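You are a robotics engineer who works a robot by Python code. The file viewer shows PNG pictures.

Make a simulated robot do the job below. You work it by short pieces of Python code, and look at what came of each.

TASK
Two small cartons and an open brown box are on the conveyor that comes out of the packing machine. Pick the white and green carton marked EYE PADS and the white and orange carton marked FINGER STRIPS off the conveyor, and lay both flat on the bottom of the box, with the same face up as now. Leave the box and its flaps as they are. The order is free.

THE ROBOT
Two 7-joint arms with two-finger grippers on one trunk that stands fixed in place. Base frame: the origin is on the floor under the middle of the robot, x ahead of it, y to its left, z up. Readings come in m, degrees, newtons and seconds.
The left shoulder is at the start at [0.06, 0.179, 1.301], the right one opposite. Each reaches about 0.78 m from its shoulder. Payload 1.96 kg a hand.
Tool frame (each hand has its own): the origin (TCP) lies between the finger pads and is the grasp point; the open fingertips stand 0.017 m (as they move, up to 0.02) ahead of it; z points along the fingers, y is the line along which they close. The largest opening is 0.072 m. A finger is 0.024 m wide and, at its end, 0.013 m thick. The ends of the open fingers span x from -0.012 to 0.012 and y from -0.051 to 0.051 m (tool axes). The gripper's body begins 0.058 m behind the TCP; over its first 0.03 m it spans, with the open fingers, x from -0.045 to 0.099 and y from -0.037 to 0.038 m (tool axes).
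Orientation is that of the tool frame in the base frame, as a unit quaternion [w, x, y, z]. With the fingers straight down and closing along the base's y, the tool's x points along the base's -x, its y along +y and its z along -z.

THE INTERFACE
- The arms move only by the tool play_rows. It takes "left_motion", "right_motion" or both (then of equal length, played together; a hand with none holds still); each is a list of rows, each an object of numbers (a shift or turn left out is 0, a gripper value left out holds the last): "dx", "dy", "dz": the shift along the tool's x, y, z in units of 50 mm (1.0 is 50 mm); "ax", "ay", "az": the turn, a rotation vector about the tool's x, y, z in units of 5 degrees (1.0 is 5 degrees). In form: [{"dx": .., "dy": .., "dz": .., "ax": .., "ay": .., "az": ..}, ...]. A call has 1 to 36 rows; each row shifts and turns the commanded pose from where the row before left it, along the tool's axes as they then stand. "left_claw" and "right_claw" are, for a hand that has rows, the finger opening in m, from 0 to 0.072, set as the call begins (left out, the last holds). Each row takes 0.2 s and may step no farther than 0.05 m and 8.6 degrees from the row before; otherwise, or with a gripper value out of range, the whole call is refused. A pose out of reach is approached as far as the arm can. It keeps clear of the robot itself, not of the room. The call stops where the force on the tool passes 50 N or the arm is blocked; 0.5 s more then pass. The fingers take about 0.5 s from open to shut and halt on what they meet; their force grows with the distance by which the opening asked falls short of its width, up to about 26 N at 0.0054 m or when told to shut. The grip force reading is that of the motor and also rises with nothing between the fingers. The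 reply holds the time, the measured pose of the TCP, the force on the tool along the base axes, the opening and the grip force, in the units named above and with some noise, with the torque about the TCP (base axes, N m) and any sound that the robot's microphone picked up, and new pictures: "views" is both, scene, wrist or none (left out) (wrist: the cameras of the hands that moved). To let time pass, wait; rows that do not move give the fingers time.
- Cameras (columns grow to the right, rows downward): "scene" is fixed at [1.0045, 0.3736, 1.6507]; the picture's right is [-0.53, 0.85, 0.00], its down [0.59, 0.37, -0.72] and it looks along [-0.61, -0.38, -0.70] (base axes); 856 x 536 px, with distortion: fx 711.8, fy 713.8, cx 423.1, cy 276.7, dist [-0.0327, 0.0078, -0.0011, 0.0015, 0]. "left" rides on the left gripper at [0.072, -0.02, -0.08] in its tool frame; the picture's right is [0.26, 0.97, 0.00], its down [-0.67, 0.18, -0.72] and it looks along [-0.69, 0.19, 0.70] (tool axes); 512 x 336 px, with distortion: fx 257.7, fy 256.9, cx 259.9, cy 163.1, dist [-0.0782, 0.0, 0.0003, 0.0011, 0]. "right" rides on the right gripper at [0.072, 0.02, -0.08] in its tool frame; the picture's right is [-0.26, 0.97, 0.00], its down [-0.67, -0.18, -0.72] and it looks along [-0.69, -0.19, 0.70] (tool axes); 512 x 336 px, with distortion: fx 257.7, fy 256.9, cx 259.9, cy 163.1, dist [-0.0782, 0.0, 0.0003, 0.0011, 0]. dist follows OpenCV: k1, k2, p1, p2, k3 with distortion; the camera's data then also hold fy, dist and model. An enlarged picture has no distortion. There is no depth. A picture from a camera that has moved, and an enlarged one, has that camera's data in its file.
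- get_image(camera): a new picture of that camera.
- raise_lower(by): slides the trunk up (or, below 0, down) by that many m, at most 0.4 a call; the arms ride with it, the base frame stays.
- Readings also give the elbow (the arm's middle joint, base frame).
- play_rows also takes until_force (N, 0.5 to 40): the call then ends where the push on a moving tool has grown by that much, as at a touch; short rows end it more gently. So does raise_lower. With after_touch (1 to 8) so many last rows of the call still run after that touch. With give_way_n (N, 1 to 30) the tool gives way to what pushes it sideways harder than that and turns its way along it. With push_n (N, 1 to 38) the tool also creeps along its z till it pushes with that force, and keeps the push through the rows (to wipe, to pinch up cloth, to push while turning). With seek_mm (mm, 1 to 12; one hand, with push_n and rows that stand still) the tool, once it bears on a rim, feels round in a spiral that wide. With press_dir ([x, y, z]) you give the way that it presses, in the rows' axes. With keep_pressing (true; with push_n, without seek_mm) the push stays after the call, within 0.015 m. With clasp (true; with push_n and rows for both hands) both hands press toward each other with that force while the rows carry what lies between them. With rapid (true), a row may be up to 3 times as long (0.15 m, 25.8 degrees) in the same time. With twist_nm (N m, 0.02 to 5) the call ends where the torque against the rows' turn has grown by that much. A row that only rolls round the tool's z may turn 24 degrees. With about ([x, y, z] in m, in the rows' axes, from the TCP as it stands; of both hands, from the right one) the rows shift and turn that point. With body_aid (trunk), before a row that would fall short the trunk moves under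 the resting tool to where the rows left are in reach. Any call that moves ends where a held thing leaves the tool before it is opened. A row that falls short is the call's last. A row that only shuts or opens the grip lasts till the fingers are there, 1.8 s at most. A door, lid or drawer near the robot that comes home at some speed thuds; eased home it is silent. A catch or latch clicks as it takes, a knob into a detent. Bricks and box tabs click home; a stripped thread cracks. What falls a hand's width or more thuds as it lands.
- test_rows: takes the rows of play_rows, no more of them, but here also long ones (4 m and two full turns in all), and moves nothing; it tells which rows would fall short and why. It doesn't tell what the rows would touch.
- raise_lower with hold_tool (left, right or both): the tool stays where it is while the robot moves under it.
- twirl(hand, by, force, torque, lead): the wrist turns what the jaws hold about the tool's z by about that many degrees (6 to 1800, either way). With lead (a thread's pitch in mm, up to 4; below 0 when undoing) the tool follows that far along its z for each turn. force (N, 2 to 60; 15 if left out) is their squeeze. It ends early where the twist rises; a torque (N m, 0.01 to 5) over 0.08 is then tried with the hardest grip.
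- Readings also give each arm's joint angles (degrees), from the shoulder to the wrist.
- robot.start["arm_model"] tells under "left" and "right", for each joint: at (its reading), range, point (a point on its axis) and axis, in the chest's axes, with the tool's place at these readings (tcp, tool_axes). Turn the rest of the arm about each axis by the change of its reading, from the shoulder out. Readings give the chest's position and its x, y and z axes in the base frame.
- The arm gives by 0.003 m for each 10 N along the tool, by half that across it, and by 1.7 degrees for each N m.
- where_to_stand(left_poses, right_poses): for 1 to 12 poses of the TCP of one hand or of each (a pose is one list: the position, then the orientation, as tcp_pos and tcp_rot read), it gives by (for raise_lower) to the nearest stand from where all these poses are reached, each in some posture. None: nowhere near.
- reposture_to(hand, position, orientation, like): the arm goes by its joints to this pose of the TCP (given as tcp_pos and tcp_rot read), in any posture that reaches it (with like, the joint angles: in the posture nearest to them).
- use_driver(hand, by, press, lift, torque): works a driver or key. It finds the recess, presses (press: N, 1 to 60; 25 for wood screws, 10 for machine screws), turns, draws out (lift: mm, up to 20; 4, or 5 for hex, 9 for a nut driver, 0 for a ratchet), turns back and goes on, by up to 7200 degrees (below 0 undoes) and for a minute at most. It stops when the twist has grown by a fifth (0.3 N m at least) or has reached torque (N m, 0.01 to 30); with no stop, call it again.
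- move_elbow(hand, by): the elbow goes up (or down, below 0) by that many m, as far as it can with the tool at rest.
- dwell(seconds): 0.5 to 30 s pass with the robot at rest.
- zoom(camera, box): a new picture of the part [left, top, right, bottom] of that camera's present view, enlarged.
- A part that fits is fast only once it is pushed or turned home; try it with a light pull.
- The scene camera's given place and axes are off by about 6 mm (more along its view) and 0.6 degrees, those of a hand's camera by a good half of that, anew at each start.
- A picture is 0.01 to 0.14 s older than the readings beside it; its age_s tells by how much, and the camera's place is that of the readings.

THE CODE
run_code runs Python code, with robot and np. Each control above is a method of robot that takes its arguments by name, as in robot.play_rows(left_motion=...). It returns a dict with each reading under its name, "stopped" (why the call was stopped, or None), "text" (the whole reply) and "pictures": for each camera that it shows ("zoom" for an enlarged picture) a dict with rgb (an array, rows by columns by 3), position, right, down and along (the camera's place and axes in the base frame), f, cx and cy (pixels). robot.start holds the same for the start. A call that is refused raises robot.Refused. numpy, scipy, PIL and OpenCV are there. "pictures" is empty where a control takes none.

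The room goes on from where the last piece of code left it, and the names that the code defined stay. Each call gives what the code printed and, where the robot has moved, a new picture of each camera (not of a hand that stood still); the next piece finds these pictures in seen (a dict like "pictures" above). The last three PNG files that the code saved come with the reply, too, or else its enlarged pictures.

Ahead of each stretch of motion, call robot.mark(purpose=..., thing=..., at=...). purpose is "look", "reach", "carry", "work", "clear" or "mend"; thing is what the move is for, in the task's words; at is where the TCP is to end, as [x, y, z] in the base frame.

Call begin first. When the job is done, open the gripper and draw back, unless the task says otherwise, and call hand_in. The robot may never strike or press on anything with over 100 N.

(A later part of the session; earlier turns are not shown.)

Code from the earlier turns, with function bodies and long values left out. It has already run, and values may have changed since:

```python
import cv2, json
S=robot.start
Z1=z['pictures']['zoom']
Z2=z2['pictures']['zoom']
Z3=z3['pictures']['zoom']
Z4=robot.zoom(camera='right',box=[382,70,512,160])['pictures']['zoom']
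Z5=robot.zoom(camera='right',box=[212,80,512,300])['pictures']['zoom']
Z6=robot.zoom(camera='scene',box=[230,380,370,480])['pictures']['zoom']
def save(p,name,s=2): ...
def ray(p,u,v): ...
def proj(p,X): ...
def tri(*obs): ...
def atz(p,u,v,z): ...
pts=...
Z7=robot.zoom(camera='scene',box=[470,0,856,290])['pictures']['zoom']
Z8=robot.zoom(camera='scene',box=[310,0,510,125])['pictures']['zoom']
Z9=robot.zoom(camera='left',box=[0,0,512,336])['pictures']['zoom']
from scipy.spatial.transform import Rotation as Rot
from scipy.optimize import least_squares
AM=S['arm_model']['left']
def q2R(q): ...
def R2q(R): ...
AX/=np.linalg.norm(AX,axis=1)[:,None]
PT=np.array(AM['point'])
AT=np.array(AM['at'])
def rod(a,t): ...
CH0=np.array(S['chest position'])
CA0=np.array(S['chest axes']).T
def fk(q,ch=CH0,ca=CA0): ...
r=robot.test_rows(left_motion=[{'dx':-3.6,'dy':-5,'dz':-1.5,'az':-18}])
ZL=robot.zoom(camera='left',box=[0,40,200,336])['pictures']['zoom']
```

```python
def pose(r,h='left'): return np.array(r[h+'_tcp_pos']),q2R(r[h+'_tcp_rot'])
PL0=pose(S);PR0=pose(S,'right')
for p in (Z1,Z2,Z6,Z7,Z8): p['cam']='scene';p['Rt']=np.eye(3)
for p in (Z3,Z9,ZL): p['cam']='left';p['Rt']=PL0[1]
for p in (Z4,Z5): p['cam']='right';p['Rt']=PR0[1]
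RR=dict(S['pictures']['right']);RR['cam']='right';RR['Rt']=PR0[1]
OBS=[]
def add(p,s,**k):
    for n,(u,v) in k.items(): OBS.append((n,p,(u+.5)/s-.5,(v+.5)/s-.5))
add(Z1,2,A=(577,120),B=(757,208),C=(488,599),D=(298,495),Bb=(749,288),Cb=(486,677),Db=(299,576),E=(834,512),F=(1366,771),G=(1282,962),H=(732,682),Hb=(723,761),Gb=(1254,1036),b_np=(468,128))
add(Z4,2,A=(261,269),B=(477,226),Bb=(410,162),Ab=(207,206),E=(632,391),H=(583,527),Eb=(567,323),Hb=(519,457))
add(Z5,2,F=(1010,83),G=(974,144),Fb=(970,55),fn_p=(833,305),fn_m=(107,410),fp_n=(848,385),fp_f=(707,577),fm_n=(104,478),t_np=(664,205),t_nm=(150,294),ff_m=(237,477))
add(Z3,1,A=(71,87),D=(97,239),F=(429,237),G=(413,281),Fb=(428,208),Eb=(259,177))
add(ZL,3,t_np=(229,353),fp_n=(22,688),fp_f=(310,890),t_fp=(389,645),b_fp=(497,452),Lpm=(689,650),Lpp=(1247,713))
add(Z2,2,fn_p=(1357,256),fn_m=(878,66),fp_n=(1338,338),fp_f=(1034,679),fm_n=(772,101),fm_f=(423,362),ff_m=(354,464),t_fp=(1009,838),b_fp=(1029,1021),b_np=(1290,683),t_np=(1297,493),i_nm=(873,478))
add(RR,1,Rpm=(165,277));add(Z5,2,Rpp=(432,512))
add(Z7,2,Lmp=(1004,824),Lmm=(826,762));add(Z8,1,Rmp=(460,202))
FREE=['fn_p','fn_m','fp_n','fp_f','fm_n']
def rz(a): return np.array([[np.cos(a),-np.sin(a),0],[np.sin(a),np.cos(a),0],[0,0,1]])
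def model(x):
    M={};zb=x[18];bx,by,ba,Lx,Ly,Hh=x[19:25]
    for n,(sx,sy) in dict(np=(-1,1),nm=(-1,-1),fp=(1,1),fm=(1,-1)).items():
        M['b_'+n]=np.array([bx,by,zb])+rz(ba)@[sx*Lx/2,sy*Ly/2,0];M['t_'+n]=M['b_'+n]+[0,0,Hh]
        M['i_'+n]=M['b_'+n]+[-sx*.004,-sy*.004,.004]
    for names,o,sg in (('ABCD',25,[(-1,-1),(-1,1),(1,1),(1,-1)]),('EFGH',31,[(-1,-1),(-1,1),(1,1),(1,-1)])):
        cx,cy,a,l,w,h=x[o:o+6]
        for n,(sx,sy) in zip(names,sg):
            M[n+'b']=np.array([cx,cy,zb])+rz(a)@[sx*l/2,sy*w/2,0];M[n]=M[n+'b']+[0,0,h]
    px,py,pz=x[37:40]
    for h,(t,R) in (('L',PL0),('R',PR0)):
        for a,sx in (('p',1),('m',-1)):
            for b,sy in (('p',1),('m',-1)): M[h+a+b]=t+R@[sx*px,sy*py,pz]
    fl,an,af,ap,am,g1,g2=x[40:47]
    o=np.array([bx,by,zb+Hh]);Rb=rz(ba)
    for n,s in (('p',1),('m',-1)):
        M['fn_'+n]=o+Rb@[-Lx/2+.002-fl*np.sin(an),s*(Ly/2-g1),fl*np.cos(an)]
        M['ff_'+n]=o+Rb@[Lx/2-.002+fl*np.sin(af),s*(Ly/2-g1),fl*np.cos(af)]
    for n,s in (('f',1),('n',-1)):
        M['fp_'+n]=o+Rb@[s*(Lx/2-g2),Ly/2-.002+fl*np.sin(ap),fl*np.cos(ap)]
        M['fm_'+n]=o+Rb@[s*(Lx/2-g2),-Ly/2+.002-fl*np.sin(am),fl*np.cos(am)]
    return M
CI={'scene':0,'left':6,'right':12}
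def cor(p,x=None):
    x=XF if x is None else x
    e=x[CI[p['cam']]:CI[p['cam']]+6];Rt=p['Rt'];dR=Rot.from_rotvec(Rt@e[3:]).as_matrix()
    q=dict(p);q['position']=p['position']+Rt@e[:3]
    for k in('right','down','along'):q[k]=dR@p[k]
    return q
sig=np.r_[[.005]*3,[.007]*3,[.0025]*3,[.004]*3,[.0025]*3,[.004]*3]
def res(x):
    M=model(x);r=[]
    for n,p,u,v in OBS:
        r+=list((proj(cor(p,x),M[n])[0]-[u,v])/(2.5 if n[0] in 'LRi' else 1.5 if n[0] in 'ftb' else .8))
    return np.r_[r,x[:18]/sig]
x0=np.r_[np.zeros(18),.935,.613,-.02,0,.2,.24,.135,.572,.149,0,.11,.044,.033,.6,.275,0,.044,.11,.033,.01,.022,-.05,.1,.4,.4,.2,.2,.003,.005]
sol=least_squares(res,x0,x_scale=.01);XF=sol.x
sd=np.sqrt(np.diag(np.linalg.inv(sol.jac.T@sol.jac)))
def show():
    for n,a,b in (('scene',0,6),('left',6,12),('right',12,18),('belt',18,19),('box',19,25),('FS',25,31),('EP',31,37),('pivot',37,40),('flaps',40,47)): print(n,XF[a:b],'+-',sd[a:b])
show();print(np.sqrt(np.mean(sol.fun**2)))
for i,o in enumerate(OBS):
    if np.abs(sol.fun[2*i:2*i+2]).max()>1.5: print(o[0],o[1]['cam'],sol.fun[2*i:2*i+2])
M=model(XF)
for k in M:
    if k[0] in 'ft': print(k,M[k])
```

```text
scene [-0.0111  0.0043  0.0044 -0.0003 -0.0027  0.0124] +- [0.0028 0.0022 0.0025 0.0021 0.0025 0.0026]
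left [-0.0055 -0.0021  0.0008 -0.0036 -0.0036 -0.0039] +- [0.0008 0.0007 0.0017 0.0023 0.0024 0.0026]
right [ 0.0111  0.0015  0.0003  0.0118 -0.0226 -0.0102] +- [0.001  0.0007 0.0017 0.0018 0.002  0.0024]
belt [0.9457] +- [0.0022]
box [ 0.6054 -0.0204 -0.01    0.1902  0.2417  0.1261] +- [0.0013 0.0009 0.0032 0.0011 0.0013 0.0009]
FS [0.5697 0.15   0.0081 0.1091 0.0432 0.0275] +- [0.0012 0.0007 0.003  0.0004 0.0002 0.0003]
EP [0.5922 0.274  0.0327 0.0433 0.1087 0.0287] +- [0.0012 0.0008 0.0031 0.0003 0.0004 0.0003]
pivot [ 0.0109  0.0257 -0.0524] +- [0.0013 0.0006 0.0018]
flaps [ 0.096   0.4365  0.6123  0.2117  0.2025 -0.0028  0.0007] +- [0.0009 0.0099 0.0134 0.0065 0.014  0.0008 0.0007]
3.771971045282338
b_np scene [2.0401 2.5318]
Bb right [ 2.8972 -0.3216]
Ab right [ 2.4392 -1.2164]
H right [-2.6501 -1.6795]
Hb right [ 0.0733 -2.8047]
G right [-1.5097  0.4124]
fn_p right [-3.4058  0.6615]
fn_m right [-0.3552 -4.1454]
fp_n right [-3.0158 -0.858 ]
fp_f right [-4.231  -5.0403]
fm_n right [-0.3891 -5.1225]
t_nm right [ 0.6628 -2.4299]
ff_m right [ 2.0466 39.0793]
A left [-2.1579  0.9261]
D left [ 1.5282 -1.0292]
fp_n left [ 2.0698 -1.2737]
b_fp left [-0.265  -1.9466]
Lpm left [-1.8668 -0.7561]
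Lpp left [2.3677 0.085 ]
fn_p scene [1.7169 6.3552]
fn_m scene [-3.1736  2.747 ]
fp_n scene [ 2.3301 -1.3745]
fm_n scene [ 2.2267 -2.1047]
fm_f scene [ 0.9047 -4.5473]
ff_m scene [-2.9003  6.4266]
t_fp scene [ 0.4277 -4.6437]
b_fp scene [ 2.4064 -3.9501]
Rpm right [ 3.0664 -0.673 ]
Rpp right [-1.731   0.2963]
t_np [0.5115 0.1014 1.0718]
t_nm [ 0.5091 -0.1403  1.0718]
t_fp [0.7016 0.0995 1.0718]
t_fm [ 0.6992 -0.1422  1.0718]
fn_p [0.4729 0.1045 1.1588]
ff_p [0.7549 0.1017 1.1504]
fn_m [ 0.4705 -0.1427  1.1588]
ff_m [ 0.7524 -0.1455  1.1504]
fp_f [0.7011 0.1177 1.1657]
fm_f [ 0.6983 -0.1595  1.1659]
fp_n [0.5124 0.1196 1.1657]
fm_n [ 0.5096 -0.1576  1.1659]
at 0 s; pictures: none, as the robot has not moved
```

```python
OBS=[o for o in OBS if not(o[0]=='ff_m' and o[1]['cam']=='right')]
def fit():
    global sol,XF,sd,M
    sol=least_squares(res,x0,x_scale=.01,loss='soft_l1',f_scale=2);XF=sol.x
    sd=np.sqrt(np.diag(np.linalg.inv(sol.jac.T@sol.jac)))
    show();print(np.sqrt(np.mean(sol.fun**2)))
    for i,o in enumerate(OBS):
        if np.abs(sol.fun[2*i:2*i+2]).max()>1.5: print(o[0],o[1]['cam'],sol.fun[2*i:2*i+2])
    M=model(XF)
fit()
for k in M:
    if k[0] in 'ft': print(k,M[k])
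c=cor(Z1)
a=atz(c,1000,370,XF[18]);print('rail foot',a)
for uv in ((1000,305),(1000,255)):
    o,d=ray(c,*uv);print(o+d*(a[0]-o[0])/d[0])
SC=dict(S['pictures']['scene']);SC['cam']='scene';SC['Rt']=np.eye(3)
for zz in (1.1,1.2,1.3,1.4): print('roll',atz(cor(SC),705,460,zz),'grey',atz(cor(SC),290,500,zz))
for uv in ((833,305),(975,440),(797,222),(735,60)):
    o,d=ray(cor(Z9),uv[0]/2,uv[1]/2);print(uv,o+d*(.49-o[0])/d[0])
```

```text
scene [-0.0056 -0.0017  0.0052  0.0045  0.0014  0.0046] +- [0.0032 0.0024 0.0027 0.0023 0.0027 0.0028]
left [-0.0051 -0.0021  0.0003 -0.005  -0.0002 -0.0021] +- [0.0009 0.0007 0.0018 0.0026 0.0025 0.0027]
right [ 0.0036  0.0006  0.0009 -0.0033  0.0014 -0.0028] +- [0.0011 0.0007 0.0018 0.002  0.0022 0.0025]
belt [0.944] +- [0.0023]
box [ 0.6079 -0.0203 -0.0034  0.1973  0.2393  0.1253] +- [0.0015 0.001  0.0035 0.0013 0.0014 0.001 ]
FS [ 0.5689  0.1499 -0.0008  0.1098  0.0433  0.0281] +- [0.0013 0.0007 0.0032 0.0005 0.0002 0.0003]
EP [0.5919 0.2739 0.024  0.0434 0.1092 0.0283] +- [0.0014 0.0009 0.0033 0.0003 0.0004 0.0003]
pivot [ 0.0099  0.0251 -0.0523] +- [0.0014 0.0006 0.0018]
flaps [ 0.0988  0.4287  0.46    0.2003  0.1943 -0.0015  0.0039] +- [0.001  0.0106 0.0145 0.0067 0.0145 0.0009 0.0008]
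0.8126609138269185
F right [ 1.5679 -0.8363]
t_np left [-0.056  -1.5468]
fn_p scene [0.5369 4.2552]
fn_m scene [-2.3088  2.9725]
fp_n scene [ 0.6838 -1.6589]
fm_f scene [-0.3337 -1.7338]
t_np [0.5096 0.0997 1.0693]
t_nm [ 0.5088 -0.1396  1.0693]
t_fp [0.7069 0.099  1.0693]
t_fm [ 0.7061 -0.1403  1.0693]
fn_p [0.4705 0.1013 1.1592]
ff_p [0.7488 0.1004 1.1579]
fn_m [ 0.4697 -0.141   1.1592]
ff_m [ 0.748  -0.1419  1.1579]
fp_f [0.7031 0.1167 1.1662]
fm_f [ 0.7022 -0.1574  1.1663]
fp_n [0.5135 0.1174 1.1662]
fm_n [ 0.5126 -0.1567  1.1663]
rail foot [0.4793 0.4281 0.944 ]
[0.4793 0.4174 0.9814]
[0.4793 0.4096 1.0088]
roll [0.5769 0.408  1.1   ] grey [0.8032 0.1192 1.1   ]
roll [0.6528 0.4015 1.2   ] grey [0.8384 0.1647 1.2   ]
roll [0.7287 0.395  1.3   ] grey [0.8736 0.2101 1.3   ]
roll [0.8047 0.3885 1.4   ] grey [0.9088 0.2556 1.4   ]
(833, 305) [0.49   0.5688 0.9734]
(975, 440) [0.49   0.6094 1.0917]
(797, 222) [0.49   0.6089 0.8312]
(735, 60) [ 0.49    0.9002 -0.0933]
at 0 s; pictures: none, as the robot has not moved
```

```python
a=atz(c,500,185,XF[18]);print('rail foot',a)
for uv in ((500,152),(500,127)):
    o,d=ray(c,*uv);print(o+d*(a[0]-o[0])/d[0])
def quad(a,b,c_,d,st=.012,se=.004):
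    a,b,c_,d=map(np.array,(a,b,c_,d));P=[]
    n=int(np.linalg.norm(b-a)/st)+2;m=int(np.linalg.norm(d-a)/st)+2
    for s in np.linspace(0,1,n)[1:-1]:
        for t in np.linspace(0,1,m)[1:-1]: P.append((a*(1-s)+b*s)*(1-t)+(d*(1-s)+c_*s)*t)
    for p,q in((b,c_),(c_,d),(d,a)):
        P+=list(np.linspace(p,q,int(np.linalg.norm(q-p)/se)+2))
    return np.array(P)
def mkenv():
    E=[]
    for u,v in(('np','nm'),('fp','fm'),('np','fp'),('nm','fm')): E.append(quad(M['b_'+u],M['b_'+v],M['t_'+v],M['t_'+u],se=.008))
    for u,v,f,g in(('np','nm','fn_p','fn_m'),('fp','fm','ff_p','ff_m'),('np','fp','fp_n','fp_f'),('nm','fm','fm_n','fm_f')): E.append(quad(M['t_'+u],M['t_'+v],M[g],M[f]))
    E=np.vstack(E);E[:,:2]-=.002*np.sign(E[:,:2]-XF[19:21])
    return np.vstack([E,np.linspace([.49,-.1,.975],[.49,.4,.975],60),np.linspace([.475,-.1,.975],[.475,.4,.975],60)])
ENV=mkenv();print(len(ENV))
def sbox(L,c_,h,r=0):
    q=np.abs(L-c_)-(np.array(h)-r);return (np.linalg.norm(np.maximum(q,0),axis=1)+np.minimum(q.max(1),0)-r).min()
def scyl(L,ax,lo,hi,r):
    t=L[:,ax];rad=np.sqrt(np.maximum((L**2).sum(1)-t**2,0));q=np.stack([rad-r,np.abs(t-(lo+hi)/2)-(hi-lo)/2],1)
    return (np.linalg.norm(np.maximum(q,0),axis=1)+np.minimum(q.max(1),0)).min()
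def scap(L,a,b,r):
    a=np.array(a);b=np.array(b);t=np.clip((L-a)@(b-a)/((b-a)@(b-a)),0,1);return np.linalg.norm(L-a-t[:,None]*(b-a),axis=1).min()-r
LO,HI=np.array(AM['range']).T
def ik(p,R,h=0,q0=None,sw=0):
    ch=CH0+[0,0,h];q=np.array(AT if q0 is None else q0,float)
    for it in range(40):
        t,Rt,P,A=fk(q,ch)
        n=np.cross([0,0,1],P[5]-P[1]);n/=np.linalg.norm(n)
        e=np.r_[p-t,.2*Rot.from_matrix(R@Rt.T).as_rotvec(),sw-(P[3]-P[1])@n]
        if np.abs(e).max()<2e-5:break
        J=np.vstack([np.cross(A,t-P).T,.2*A.T,np.r_[(np.cross(A[:3],P[3]-P[:3])@n),0,0,0,0]-np.r_[(np.cross(A[:4],P[5]-P[:4])@n),0,0,0]*np.linalg.norm((P[3]-P[1])[:2])/np.linalg.norm((P[5]-P[1])[:2])])
        dq=np.degrees(np.linalg.solve(J.T@J+1e-6*np.eye(7),J.T@e));q+=dq*min(1,15/np.abs(dq).max());q[3]=max(q[3],16)
    return q,np.abs(e).max()
def clear(q,h=0,w=.055,held=None,E=None,ch=None):
    E=ENV if E is None else E
    t,R,P,A=fk(q,CH0+[0,0,h] if ch is None else ch);L=(E-t)@R;d={}
    d['fing']=min(sbox(L,[0,s*(w/2+.0075),-.018],[.012,.0075,.038],.004) for s in(-1,1))
    d['body']=min(sbox(L,[0,0,-.068],[.022,.038,.024],.004),sbox(L,[-.03,0,-.077],[.015,.017,.019],.003),scyl(L,2,-.12,-.09,.037))
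    d['cam']=min(scap(L,[.079,-.021,-.087],[.08,-.022,-.089],.021),scap(L,[.03,-.005,-.1],[.08,-.022,-.098],.015))
    y=A[5]*np.sign(A[5]@np.cross([0,0,1],P[5]-P[1]));Lw=E-P[5]
    F=np.stack([np.cross(y,A[6]),y,A[6]],1);L6=Lw@F
    d['wrist']=min(sbox(L6,[0,0,-.04],[.032,.033,.03],.01),scyl(L6,1,-.035,.035,.034),scyl(L6,1,-.041,.041,.02))
    F=np.stack([np.cross(y,A[4]),y,A[4]],1);L5=Lw@F
    d['fore']=sbox(L5,[0,0,.13],[.034,.035,.13],.01)
    d['cable']=min(scap(L6,[0,.044,0],[0,.036,-.06],.005),scap(L5,[0,.044,0],[0,.04,.08],.005))
    if held is not None: d['carton']=sbox((L-held[0])@held[1],[0,0,0],[.055,.0217,.014])
    return {k:v-.002 for k,v in d.items()}
R0=np.diag([-1.,1,-1])
def ori(yaw,pitch=0,roll=0):
    # yaw about base z; pitch>0: fingers point to the hand's front (away from camera); roll>0: wrist leans to the hand's left
    return rz(np.radians(yaw))@rod([1,0,0],-np.radians(roll))@rod([0,1,0],-np.radians(pitch))@R0
def fmt(d): return ' '.join(f'{k}:{v*1000:.0f}' for k,v in d.items())
print('FS pick')
for x in(.569,.555,.545):
  for pit,rol in((0,0),(0,8),(15,0),(20,0),(25,0),(15,3),(20,3)):
    q,e=ik(np.array([x,.15,.968]),ori(0,pit,rol),.06);print(x,pit,rol,q.round(),round(e,4),fmt(clear(q,.06,.058)))
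print('place vertical')
for h in(0,.06,.1):
  for x,y,yaw in((.565,.02,90),(.58,.02,90),(.6,.02,90),(.57,-.04,-90),(.58,.03,150)):
    q,e=ik(np.array([x,y,.973]),ori(yaw),h);print(h,x,y,yaw,q.round(),round(e,4),fmt(clear(q,h)))
```

```text
rail foot [0.5045 0.2262 0.944 ]
[0.5045 0.2235 0.9653]
[0.5045 0.2215 0.9809]
2060
FS pick
0.569 0 0 [-3. 82.  0. 55. -0. 43.  3.] 0.0 fing:6 body:10 cam:15 wrist:-8 fore:-2 cable:72
0.569 0 8 [-0. 83.  0. 55. 12. 43. -8.] 0.0 fing:5 body:20 cam:26 wrist:17 fore:20 cable:93
0.569 15 0 [-4. 75.  0. 74. -3. 16.  7.] 0.0 fing:6 body:11 cam:27 wrist:-8 fore:-4 cable:71
0.569 20 0 [-4. 73.  0. 79. -9.  8. 12.] 0.0 fing:6 body:12 cam:26 wrist:-6 fore:-6 cable:71
0.569 25 0 [ -4.  73.   0.  82. -92.   2.  96.] 0.0 fing:6 body:12 cam:18 wrist:-2 fore:2 cable:55
0.569 15 3 [-2. 75.  0. 74.  8. 16. -5.] 0.0 fing:6 body:15 cam:31 wrist:2 fore:8 cable:81
0.569 20 3 [ -2.  73.   0.  79.  14.   8. -11.] 0.0 fing:6 body:15 cam:27 wrist:4 fore:10 cable:83
0.555 0 0 [-3. 79.  0. 62. -0. 39.  3.] 0.0 fing:6 body:10 cam:23 wrist:-8 fore:-2 cable:72
0.555 0 8 [-0. 79.  0. 62. 13. 40. -9.] 0.0 fing:5 body:20 cam:33 wrist:16 fore:19 cable:93
0.555 15 0 [-4. 73.  0. 79. -4. 14.  7.] 0.0 fing:6 body:11 cam:31 wrist:-7 fore:-4 cable:72
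0.555 20 0 [ -4.  72.   0.  83. -14.   6.  17.] 0.0 fing:6 body:11 cam:30 wrist:-2 fore:4 cable:72
0.555 25 0 [ -4.  71.   0.  87.  31.  -3. -28.] 0.0 fing:6 body:12 cam:25 wrist:5 fore:11 cable:79
0.555 15 3 [-2. 73.  0. 79. 10. 13. -6.] 0.0 fing:6 body:15 cam:36 wrist:3 fore:9 cable:83
0.555 20 3 [ -3.  72.   0.  83.  21.   5. -17.] 0.0 fing:6 body:15 cam:31 wrist:9 fore:15 cable:83
0.545 0 0 [-3. 77.  0. 66. -0. 37.  3.] 0.0 fing:6 body:10 cam:26 wrist:-9 fore:-2 cable:72
0.545 0 8 [ -0.  78.   0.  66.  13.  37. -10.] 0.0 fing:5 body:20 cam:39 wrist:16 fore:19 cable:93
0.545 15 0 [-4. 71.  0. 82. -5. 12.  8.] 0.0 fing:6 body:11 cam:35 wrist:-6 fore:-3 cable:73
0.545 20 0 [ -4.  70.   0.  86. -21.   4.  24.] 0.0 fing:6 body:11 cam:36 wrist:4 fore:10 cable:71
0.545 25 0 [ -4.  70.   0.  90.  20.  -5. -17.] 0.0 fing:6 body:12 cam:31 wrist:10 fore:16 cable:82
0.545 15 3 [-2. 71.  0. 82. 11. 12. -8.] 0.0 fing:6 body:15 cam:39 wrist:5 fore:11 cable:83
0.545 20 3 [ -3.  70.   0.  86.  31.   4. -27.] 0.0 fing:6 body:14 cam:37 wrist:13 fore:16 cable:84
place vertical
0 0.565 0.02 90 [-17.  75.   0.  56.  -0.  49. 107.] 0.0 fing:9 body:14 cam:42 wrist:24 fore:23 cable:41
0 0.58 0.02 90 [-17.  79.   0.  48.  -0.  54. 107.] 0.0 fing:24 body:29 cam:55 wrist:38 fore:27 cable:41
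0 0.6 0.02 90 [-16.  87.   0.  31.  -0.  62. 106.] 0.0 fing:44 body:30 cam:55 wrist:42 fore:25 cable:40
0 0.57 -0.04 -90 [-23.  83.   0.  39.  -0.  58. -67.] 0.0 fing:14 body:19 cam:14 wrist:28 fore:16 cable:61
0 0.58 0.03 150 [-16.  78.   0.  49.  -0.  53. 166.] 0.0 fing:24 body:20 cam:22 wrist:33 fore:28 cable:31
0.06 0.565 0.02 90 [-17.  87.   0.  44.  -0.  49. 107.] 0.0 fing:9 body:14 cam:42 wrist:25 fore:23 cable:41
0.06 0.58 0.02 90 [-17.  93.   0.  32.  -0.  55. 107.] 0.0 fing:24 body:29 cam:55 wrist:38 fore:25 cable:41
0.06 0.6 0.02 90 [ -9. 109.  86.  16. -91.  69. 113.] 0.014 fing:32 body:36 cam:42 wrist:44 fore:6 cable:36
0.06 0.57 -0.04 -90 [-15. 109.  85.  16. -90.  70. -60.] 0.0137 fing:6 body:10 cam:9 wrist:19 fore:-3 cable:48
0.06 0.58 0.03 150 [-16.  91.   0.  35.  -0.  53. 166.] 0.0 fing:24 body:20 cam:22 wrist:33 fore:27 cable:31
0.1 0.565 0.02 90 [-17.  98.   0.  30.  -0.  52. 107.] 0.0 fing:9 body:14 cam:42 wrist:25 fore:20 cable:41
0.1 0.58 0.02 90 [-25. 113. -85.  16.  91.  65. 100.] 0.0176 fing:23 body:13 cam:56 wrist:29 fore:8 cable:25
0.1 0.6 0.02 90 [-24. 113. -85.  16.  91.  63.  99.] 0.0215 fing:32 body:9 cam:64 wrist:25 fore:12 cable:21
0.1 0.57 -0.04 -90 [-31. 113. -85.  16.  91.  64. -74.] 0.0203 fing:10 body:12 cam:4 wrist:24 fore:2 cable:39
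0.1 0.58 0.03 150 [-24. 113. -85.  16.  91.  65. 159.] 0.0171 fing:6 body:7 cam:21 wrist:21 fore:8 cable:15
at 0 s; pictures: none, as the robot has not moved
```

```python
from scipy.optimize import minimize
import time
ZF=.948
def cpts(c_,yaw):
    l,w=.055,.0217;P=[]
    C=[(-l,-w),(l,-w),(l,w),(-l,w)]
    for i in range(4): P+=list(np.linspace(C[i],C[(i+1)%4],20 if i%2==0 else 9))
    P=np.c_[P,np.zeros(len(P))]@rz(np.radians(yaw)).T+[c_[0],c_[1],ZF+.026];return P
def place(x,y,yaw,pit,off,h=.0,other=None):
    R=ori(yaw,pit);cc=np.array([x,y,ZF+.014]);Rc=rz(np.radians(yaw))
    p=cc+Rc@[-off,0,.011]
    W=p-.188*R[:,2];az=np.degrees(np.arctan2(W[1]-.179,W[0]-.06))
    q,e=ik(p,R,h,[az,78,0,50,0,45,yaw-az])
    held=(R.T@(cc-p),R.T@Rc)
    d=clear(q,h,.055,held)
    if other is not None:
        o=clear(q,h,.055,held,E=other);d['o_f']=o['fing']+.008;d['o_c']=o['carton']+.004
    return q,e,d,p
def ev(v,order,pr=False):
    ep=v[:5]*[.01,.01,10,5,.01];fs=v[5:]*[.01,.01,10,5,.01]
    a=place(*ep,other=cpts(fs[:2],fs[2]) if order==1 else None);b=place(*fs,other=cpts(ep[:2],ep[2]) if order==0 else None)
    D=np.array(list(a[2].values())+list(b[2].values()))*1000
    c_=2*np.log(np.exp(-D/2).sum())
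    for q,e,_,_ in(a,b): c_+=e*3000+max(0,q[5]-51)**2*.3+max(0,36-q[3])**2*.1+max(0,abs(q[6])-150)**2*.05
    c_+=max(0,abs(ep[3])-20)**2*.1+max(0,abs(ep[4])*1000-15)**2*.1+max(0,abs(fs[4])*1000-15)**2*.1+max(0,fs[3]-12)**2*.2+max(0,-fs[3]-5)**2*.3
    if pr:
        print('EP',ep,a[0].round(),fmt(a[2]));print('FS',fs,b[0].round(),fmt(b[2]))
    return c_
t0=time.time();SOL=[]
for v0,order in (([63,-6.5,13,-4,-1,57,3,10,0,0],0),([63,-7,-5,4,1,57,3,10,0,0],0),([63,-7,-5,4,1,57.5,3.5,13,0,0],0),([63.5,3,14,-4,-1,57,-4,-8,2,1],0),([63.5,3,14,-4,-1,57,-4,-8,2,1],1)):
    s=minimize(ev,np.array(v0,float),args=(order,),method='L-BFGS-B',options=dict(eps=.03,maxiter=35,maxfun=600))
    print(order,s.fun,time.time()-t0);ev(s.x,order,True);SOL.append(s)
```

```text
0 -6.346798870867074 6.888102769851685
EP [  0.6316  -0.0735 131.6498 -19.6827  -0.0144] [-20.  86.   0.  37.  14.  41. 143.] fing:34 body:46 cam:16 wrist:49 fore:15 cable:52 carton:9
FS [ 0.5668  0.0289 98.651   0.418   0.0017] [-17.  75.   0.  56.  -1.  50. 116.] fing:11 body:13 cam:49 wrist:27 fore:24 cable:35 carton:9 o_f:45 o_c:9
0 -7.084810688195063 13.765620708465576
EP [  0.636   -0.0697 -52.8715  21.4159   0.0152] [-19.  86.   0.  35.  18.  42. -45.] fing:33 body:45 cam:11 wrist:55 fore:13 cable:52 carton:11
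FS [ 0.5691  0.03   90.74    0.185   0.0009] [-16.  75.   0.  55.  -0.  50. 107.] fing:13 body:18 cam:46 wrist:28 fore:25 cable:33 carton:10 o_f:39 o_c:10
0 -5.262801442199436 19.00525164604187
EP [  0.6317  -0.0703 -52.4238  20.905    0.0108] [-20.  87.   0.  35.  17.  42. -44.] fing:36 body:47 cam:9 wrist:53 fore:13 cable:52 carton:9
FS [  0.5725   0.0333 129.8328  -0.0377   0.0001] [-16.  76.   0.  54.   0.  50. 146.] fing:20 body:17 cam:41 wrist:29 fore:27 cable:28 carton:7 o_f:56 o_c:10
0 -10.981779817658492 25.68402099609375
EP [  0.6262   0.0054 144.7165 -17.2332  -0.0148] [-15.  75.   0.  57.  11.  32. 151.] fing:33 body:26 cam:16 wrist:21 fore:23 cable:14 carton:19
FS [  0.5695  -0.0662 -91.6428  12.0172   0.0145] [-20.  80.   0.  45.  15.  51. -80.] fing:14 body:19 cam:17 wrist:32 fore:21 cable:52 carton:14 o_f:31 o_c:14
1 -8.20737523468921 30.304639101028442
EP [  0.6284   0.0054 147.3671 -22.2707  -0.0006] [-15.  76.   0.  56.  15.  27. 150.] fing:39 body:30 cam:12 wrist:22 fore:18 cable:15 carton:17 o_f:11 o_c:16
FS [  0.5669  -0.0666 -91.6989  11.2462   0.0147] [-21.  80.   0.  47.  14.  51. -79.] fing:12 body:16 cam:14 wrist:29 fore:22 cable:51 carton:14
at 0 s; pictures: none, as the robot has not moved
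```

```python
from scipy.interpolate import PchipInterpolator, CubicSpline
def path(wps,vmax=.035,amax=7.,nmin=3,n=None):
    # wps: rows of x,y,z,yaw,pitch,roll ; smooth curve with eased ends
    W=np.array(wps,float);dl=np.maximum(np.linalg.norm(np.diff(W[:,:3],axis=0),axis=1)/vmax,np.linalg.norm(np.diff(W[:,3:],axis=0),axis=1)/amax)
    s=np.r_[0,np.cumsum(dl)];f=PchipInterpolator(s,W)
    ss=np.linspace(0,s[-1],400);V=f(ss)
    d=np.maximum(np.linalg.norm(np.diff(V[:,:3],axis=0),axis=1)/vmax,np.linalg.norm(np.diff(V[:,3:],axis=0),axis=1)/amax);L=np.r_[0,np.cumsum(d)]
    n=n or max(nmin,int(np.ceil(L[-1]+2.4)))
    w=np.minimum(1,np.minimum((np.arange(n)+1)/3,(n-np.arange(n))/3.8));u=np.cumsum(w)/w.sum()
    return [(v[:3],ori(*v[3:])) for v in f(np.interp(u*L[-1],L,ss))]
def rows(P,start):
    p,R=start;out=[]
    for p2,R2 in P:
        d=R.T@(p2-p)/.05;a=np.degrees(Rot.from_matrix(R.T@R2).as_rotvec())/5
        out.append(dict(zip(('dx','dy','dz','ax','ay','az'),map(float,np.r_[d,a]))));p,R=p2,R2
    return out
def sim(P,q,h=0,w=.06,held=None,sw=0,every=1):
    for i,(p,R) in enumerate(P):
        q,e=ik(p,R,h,q,sw)
        if i%every==0 or i==len(P)-1: print(i,p.round(3),q.round(),'ERR' if e>1e-3 else '',fmt(clear(q,h,w,held)))
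    return q
CMD=PL0
PRE=[.592,.247,1.025,-88.6,20,0]
P=path([[*PL0[0],0,0,0],[.52,.255,1.11,-60,12,0],PRE],vmax=.035,amax=7.5)
q=sim(P,S['left_joint angles'])
rw=rows(P,CMD);print(robot.test_rows(left_motion=rw)['text'])
sim([(np.array([.592,.259,.969]),ori(-88.6,20))],q)
o,d=ray(cor(Z9),315,220);print('post',o+d*(.74-o[0])/d[0])
```

```text
0 [0.394 0.277 1.151] [ 16.  17.   0. 121.   0.  42. -19.]  fing:148 body:155 cam:208 wrist:195 fore:233 cable:252
1 [0.404 0.275 1.151] [ 16.  18.   0. 119.   1.  41. -23.]  fing:143 body:149 cam:204 wrist:190 fore:229 cable:248
2 [0.418 0.272 1.149] [ 15.  20.   0. 117.   2.  41. -31.]  fing:137 body:142 cam:199 wrist:183 fore:223 cable:241
3 [0.433 0.269 1.145] [ 15.  22.   0. 114.   3.  40. -38.]  fing:131 body:136 cam:194 wrist:177 fore:216 cable:233
4 [0.448 0.266 1.141] [ 14.  25.   0. 111.   5.  40. -47.]  fing:127 body:129 cam:189 wrist:171 fore:210 cable:225
5 [0.464 0.263 1.135] [ 14.  28.   0. 108.   8.  40. -55.]  fing:124 body:120 cam:183 wrist:164 fore:201 cable:218
6 [0.48  0.261 1.129] [ 14.  31.   0. 104.  10.  41. -64.]  fing:122 body:113 cam:177 wrist:157 fore:193 cable:211
7 [0.496 0.258 1.122] [ 14.  35.   0. 100.  13.  42. -73.]  fing:119 body:108 cam:172 wrist:149 fore:185 cable:205
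8 [0.512 0.256 1.114] [ 14.  39.   0.  95.  15.  44. -82.]  fing:116 body:105 cam:169 wrist:143 fore:178 cable:200
9 [0.529 0.254 1.104] [ 14.  43.   0.  89.  18.  46. -90.]  fing:106 body:103 cam:168 wrist:139 fore:172 cable:197
10 [0.546 0.252 1.087] [ 14.  49.   0.  82.  20.  49. -98.]  fing:90 body:104 cam:154 wrist:135 fore:165 cable:194
11 [0.564 0.25  1.065] [  14.   57.    0.   73.   21.   53. -105.]  fing:74 body:108 cam:131 wrist:132 fore:158 cable:194
12 [0.578 0.248 1.045] [  14.   64.    0.   63.   22.   57. -110.]  fing:64 body:113 cam:116 wrist:133 fore:154 cable:186
13 [0.587 0.247 1.032] [  14.   70.    0.   56.   22.   60. -113.]  fing:62 body:108 cam:110 wrist:134 fore:151 cable:177
14 [0.592 0.247 1.025] [  14.   73.    0.   51.   22.   63. -114.]  fing:63 body:105 cam:108 wrist:136 fore:150 cable:174
left hand would fall short: row 14, 15 (row 14: joint 6 at its end (1 is at the shoulder); short by 0.013 m and 3.0 degrees; another posture of the arm reaches the last pose; with body_aid the robot looks for a place from which the rows are in reach)
0 [0.592 0.259 0.969] [  15.   84.    0.   40.   22.   63. -115.]  fing:55 body:69 cam:69 wrist:119 fore:142 cable:127
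post [0.74   0.5015 0.9742]
at 0 s; pictures: scene
```

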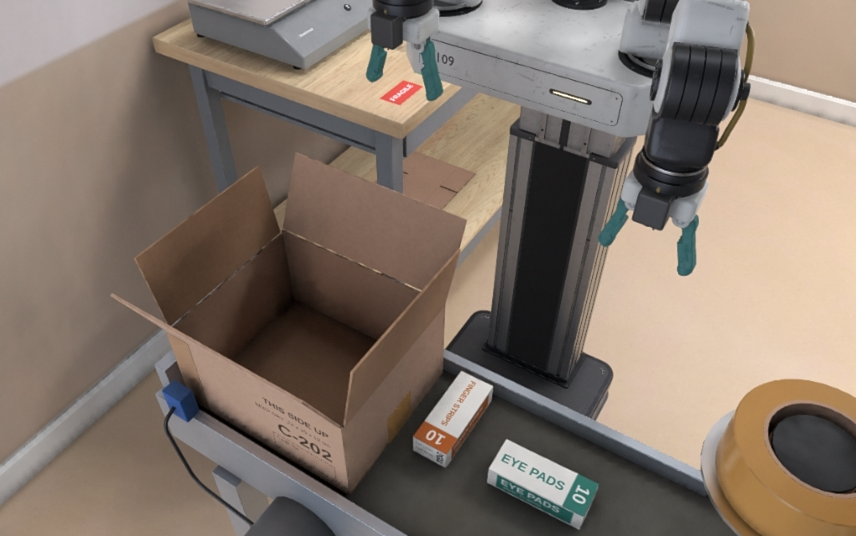

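```python
for yaw,pit,y in((-88.6,20,.259),(-88.6,20,.274),(-88.6,15,.259),(-88.6,0,.274),(91.4,20,.289),(91.4,15,.289),(-88.6,-20,.289)):
    for sw in(0,.04,.07):
        q,e=ik(np.array([.592,y,.969]),ori(yaw,pit),0,[10,78,0,50,0,45,yaw],sw);print(yaw,pit,y,sw,q.round(),round(e,4),fmt(clear(q)))
for v0,order in (([63.5,3,5,4,1.5,57,-6.5,-9,2,1.5],0),([64,1,3.5,4,1.5,57,-6.5,-9,2,1.5],0),([64,-2,-4,4,1.5,57,-6.5,-9,2,1.5],0),([64,0,-6,4,1.5,57,-6.5,-8,2,1.5],0),([63.5,2,-14,-4,-1.5,57,-6.5,-9,2,1.5],0),([63.5,-7,-5,4,1.5,57,3,-9,0,0],0),([63.5,-7,-5,4,1.5,58.5,3,6,1,0],0)):
    s=minimize(ev,np.array(v0,float),args=(order,),method='L-BFGS-B',options=dict(eps=.03,maxiter=40,maxfun=700))
    print(order,s.fun);ev(s.x,order,True);SOL.append(s)
```

```text
-88.6 20 0.259 0 [  15.   84.    0.   40.   22.   63. -115.] 0.0 fing:57 body:69 cam:69 wrist:119 fore:142 cable:127
-88.6 20 0.259 0.04 [  28.   88.   35.   40.  -19.   62. -102.] 0.0 fing:57 body:69 cam:69 wrist:119 fore:154 cable:131
-88.6 20 0.259 0.07 [ 39. 106.  88.  40. -79.  75. -89.] 0.0109 fing:57 body:68 cam:67 wrist:120 fore:147 cable:135
-88.6 20 0.274 0 [  17.   86.    0.   36.   21.   65. -116.] 0.0 fing:57 body:69 cam:69 wrist:119 fore:153 cable:126
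-88.6 20 0.274 0.04 [  30.   91.   42.   36.  -27.   65. -102.] 0.0 fing:57 body:69 cam:69 wrist:119 fore:154 cable:131
-88.6 20 0.274 0.07 [ 40. 106.  88.  38. -79.  76. -90.] 0.0278 fing:52 body:63 cam:61 wrist:116 fore:146 cable:130
-88.6 15 0.259 0 [  14.   82.    0.   44.   17.   59. -112.] 0.0 fing:57 body:70 cam:74 wrist:123 fore:132 cable:133
-88.6 15 0.259 0.04 [ 26.  85.  31.  44. -19.  59. -99.] 0.0 fing:57 body:70 cam:74 wrist:124 fore:148 cable:137
-88.6 15 0.259 0.07 [ 35.  95.  63.  44. -58.  67. -88.] 0.0 fing:57 body:70 cam:74 wrist:125 fore:154 cable:141
-88.6 0 0.274 0 [ 10.  79.   0.  49.  -0.  53. -99.] 0.0 fing:57 body:74 cam:90 wrist:113 fore:110 cable:148
-88.6 0 0.274 0.04 [ 22.  81.  26.  49. -32.  55. -87.] 0.0 fing:57 body:74 cam:90 wrist:115 fore:122 cable:153
-88.6 0 0.274 0.07 [ 31.  88.  50.  49. -60.  62. -79.] 0.0 fing:57 body:74 cam:90 wrist:113 fore:123 cable:156
91.4 20 0.289 0 [  5.  79.   0.  50. -26.  52. 102.] 0.0 fing:57 body:70 cam:64 wrist:62 fore:64 cable:140
91.4 20 0.289 0.04 [ 17.  82.  25.  50. -55.  59. 112.] 0.0 fing:57 body:70 cam:64 wrist:61 fore:66 cable:142
91.4 20 0.289 0.07 [ 25.  88.  48.  50. -79.  68. 116.] 0.0 fing:57 body:70 cam:64 wrist:61 fore:68 cable:141
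91.4 15 0.289 0 [  7.  79.   0.  50. -19.  51.  97.] 0.0 fing:57 body:71 cam:69 wrist:79 fore:81 cable:155
91.4 15 0.289 0.04 [ 18.  81.  25.  50. -49.  57. 107.] 0.0 fing:57 body:71 cam:69 wrist:78 fore:82 cable:159
91.4 15 0.289 0.07 [ 27.  88.  48.  50. -74.  65. 112.] 0.0 fing:57 body:71 cam:69 wrist:77 fore:84 cable:158
-88.6 -20 0.289 0 [  5.  79.   0.  50. -26.  52. -78.] 0.0 fing:57 body:70 cam:107 wrist:62 fore:64 cable:140
-88.6 -20 0.289 0.04 [ 17.  82.  25.  50. -55.  59. -68.] 0.0 fing:57 body:70 cam:107 wrist:61 fore:66 cable:142
-88.6 -20 0.289 0.07 [ 25.  88.  48.  50. -79.  68. -64.] 0.0 fing:57 body:70 cam:107 wrist:61 fore:67 cable:141
0 -8.64367265371526
EP [ 0.6342  0.0345 36.0277 13.7781  0.0143] [-19.  85.   0.  37. -15.  51.  63.] fing:28 body:34 cam:22 wrist:49 fore:15 cable:56 carton:11
FS [  0.5675  -0.0683 -91.6186  11.7157   0.0146] [-21.  80.   0.  46.  14.  51. -80.] fing:12 body:17 cam:15 wrist:30 fore:21 cable:51 carton:12 o_f:32 o_c:11
0 -4.384591105572864
EP [ 0.6377  0.0152 25.0983 14.8034  0.012 ] [-20.  85.   0.  36. -14.  49.  53.] fing:42 body:45 cam:12 wrist:48 fore:13 cable:68 carton:8
FS [  0.5622  -0.068  -92.4363  10.924    0.0134] [-21.  79.   0.  48.  13.  50. -79.] fing:7 body:12 cam:11 wrist:26 fore:21 cable:50 carton:12 o_f:22 o_c:6
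0 -13.35887113418933
EP [  0.6289   0.0077 -46.649   18.204   -0.0153] [-14.  86.   0.  35.  14.  44. -41.] fing:23 body:33 cam:18 wrist:27 fore:22 cable:18 carton:20
FS [  0.5727  -0.0638 -90.7675  12.2139   0.0152] [-20.  81.   0.  45.  15.  51. -80.] fing:17 body:22 cam:18 wrist:35 fore:22 cable:52 carton:17 o_f:26 o_c:17
0 -13.534533636773627
EP [  0.6292   0.0092 -45.2751  17.9476  -0.0154] [-14.  86.   0.  35.  13.  44. -39.] fing:23 body:33 cam:17 wrist:27 fore:23 cable:18 carton:20
FS [  0.5732  -0.063  -90.6245  12.239    0.015 ] [-20.  81.   0.  45.  15.  51. -80.] fing:18 body:22 cam:18 wrist:35 fore:22 cable:53 carton:18 o_f:27 o_c:17
0 -6.701787695489555
EP [   0.635     0.0297 -147.3704  -17.2076   -0.0154] [ -20.   82.    0.   43.  -19.   46. -115.] fing:31 body:40 cam:10 wrist:40 fore:11 cable:65 carton:10
FS [  0.5666  -0.0699 -91.4187  10.9799   0.0149] [-21.  80.   0.  46.  13.  51. -78.] fing:11 body:16 cam:13 wrist:29 fore:21 cable:51 carton:11 o_f:31 o_c:10
0 10.490475707424494
EP [  0.6323  -0.0692 -48.4216  19.9465   0.0141] [-20.  85.   0.  38.  14.  41. -38.] fing:38 body:47 cam:3 wrist:50 fore:16 cable:52 carton:12
FS [  0.5645   0.0317 -97.0433  -3.       0.0012] [-17.  74.   0.  57.  -4.  49. -77.] fing:8 body:11 cam:-10 wrist:23 fore:21 cable:36 carton:7 o_f:37 o_c:15
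0 -11.923075327423934
EP [  0.6353  -0.0579 -57.1638  20.9654   0.0156] [-17.  86.   0.  35.  19.  44. -52.] fing:33 body:44 cam:17 wrist:53 fore:15 cable:40 carton:19
FS [ 0.5714  0.0224 62.1378  3.8801 -0.0138] [-17.  76.   0.  53.  -5.  50.  82.] fing:21 body:18 cam:23 wrist:31 fore:24 cable:36 carton:14 o_f:19 o_c:16
at 0 s; pictures: none, as the robot has not moved
```

```python
PRE=[.588,.268,1.022,-88.6,17,-5]
P=path([[*PL0[0],0,0,0],[.52,.274,1.11,-60,11,-4],PRE],vmax=.035,amax=7.5)
q=sim(P,S['left_joint angles'],every=4)
G=[.592,.260,.970,-88.6,17,-4.5]
P2=path([PRE,G],vmax=.02);sim(P2,q,every=9)
t=robot.test_rows(left_motion=rows(P+P2,CMD))['text'];print(t)
def go(P,claw=None,**k):
    global CMD,RL
    if claw is not None:k['left_claw']=claw
    RL=robot.play_rows(left_motion=rows(P,CMD),**k);CMD=P[-1]
    p,R=pose(RL)
    print('stopped',RL['stopped'],'pos',p,'err',(p-CMD[0])*1000,np.degrees(Rot.from_matrix(R@CMD[1].T).as_rotvec()))
    for n in('left_wrist_force','left_torque','left_gripper_width','left_finger_force','left_joint angles','left_elbow','chest position'):print(n,RL[n])
    return RL
if t.startswith('every'):
    robot.mark(purpose='reach',thing='white and green carton marked EYE PADS',at=G[:3])
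    print(go(P,.060)['text'])
```

```text
0 [0.395 0.278 1.151] [ 17.  17.   0. 121.  -0.  42. -19.]  fing:149 body:155 cam:208 wrist:196 fore:233 cable:253
4 [0.449 0.277 1.141] [ 15.  25.   0. 112.   3.  39. -45.]  fing:137 body:137 cam:196 wrist:175 fore:213 cable:231
8 [0.512 0.274 1.114] [ 15.  38.   0.  97.  14.  39. -82.]  fing:113 body:119 cam:183 wrist:153 fore:187 cable:213
12 [0.575 0.269 1.043] [  16.   61.    0.   70.   22.   49. -114.]  fing:60 body:109 cam:114 wrist:146 fore:164 cable:181
14 [0.588 0.268 1.022] [  16.   69.    0.   60.   22.   54. -119.]  fing:58 body:98 cam:103 wrist:149 fore:161 cable:166
0 [0.588 0.267 1.017] [  16.   69.    0.   59.   22.   53. -119.]  fing:57 body:94 cam:99 wrist:149 fore:159 cable:162
5 [0.592 0.26  0.97 ] [  15.   78.    0.   51.   22.   52. -118.]  fing:54 body:66 cam:68 wrist:116 fore:139 cable:123
every row is in reach
stopped None pos [0.5859 0.2678 1.0223] err [-2.1 -0.2  0.3] [-0.0019 -0.0243  0.0895]
left_wrist_force [-0.1, -0.1, 0.1]
left_torque [0.03, -0.02, 0.01]
left_gripper_width 0.0597
left_finger_force 0.1
left_joint angles [28.8, 69.7, 23.9, 62.1, -6.1, 50.7, -105.3]
left_elbow [0.2962, 0.2938, 1.367]
chest position [0.0032, 0.0011, 1.3]
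time_s: 4.0
left_tcp_pos: [0.5859, 0.2678, 1.0223]
left_tcp_rot: [0.136, 0.694, 0.703, -0.072]
left_wrist_force: [-0.1, -0.1, 0.1]
left_torque: [0.03, -0.02, 0.01]
left_gripper_width: 0.0597
left_finger_force: 0.1
left_joint angles: [28.8, 69.7, 23.9, 62.1, -6.1, 50.7, -105.3]
left_elbow: [0.2962, 0.2938, 1.367]
right_tcp_pos: [0.3321, -0.069, 1.2196]
right_tcp_rot: [0.0, 0.0, 1.0, -0.001]
right_wrist_force: [-0.1, 0.4, 0.1]
right_torque: [-0.03, 0.01, 0.03]
right_gripper_width: 0.0721
right_finger_force: 0.1
right_joint angles: [-0.8, -2.7, 20.6, 130.0, 1.2, 52.6, 20.7]
right_elbow: [0.0798, -0.1649, 1.5731]
left joints allow a turn about the tool's z of: [80.0, -290.0]
trunk travel left (down, up): [-0.846, 0.144]
chest position: [0.0032, 0.0011, 1.3]
chest axes: [[1.0, 0.0, -0.0019], [0.0, 1.0, -0.0008], [0.0019, 0.0008, 1.0]]
at 4 s; pictures: scene, left
```

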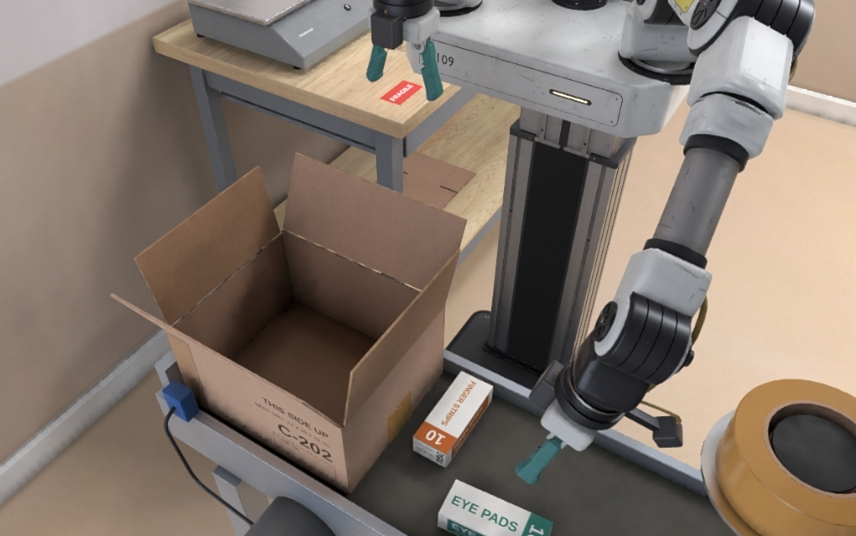

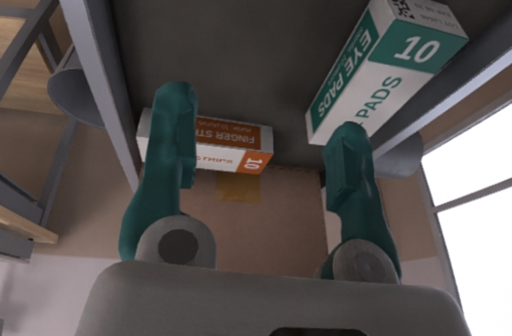

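```python
def Zm(cam,box,name=None,s=2):
    p=robot.zoom(camera=cam,box=box)['pictures']['zoom'];p['cam']=cam
    p['Rt']=np.eye(3) if cam=='scene' else pose(RL,cam)[1]
    if name: save(p,name,s)
    return p
Y1=Zm('scene',[390,350,690,536],'y1.png')
Y2=Zm('left',[120,0,480,236],'y2.png',3)
Y3=Zm('right',[382,85,512,175],'y3.png')
```

```text
at 4 s; pictures: y1.png, y2.png, y3.png
```

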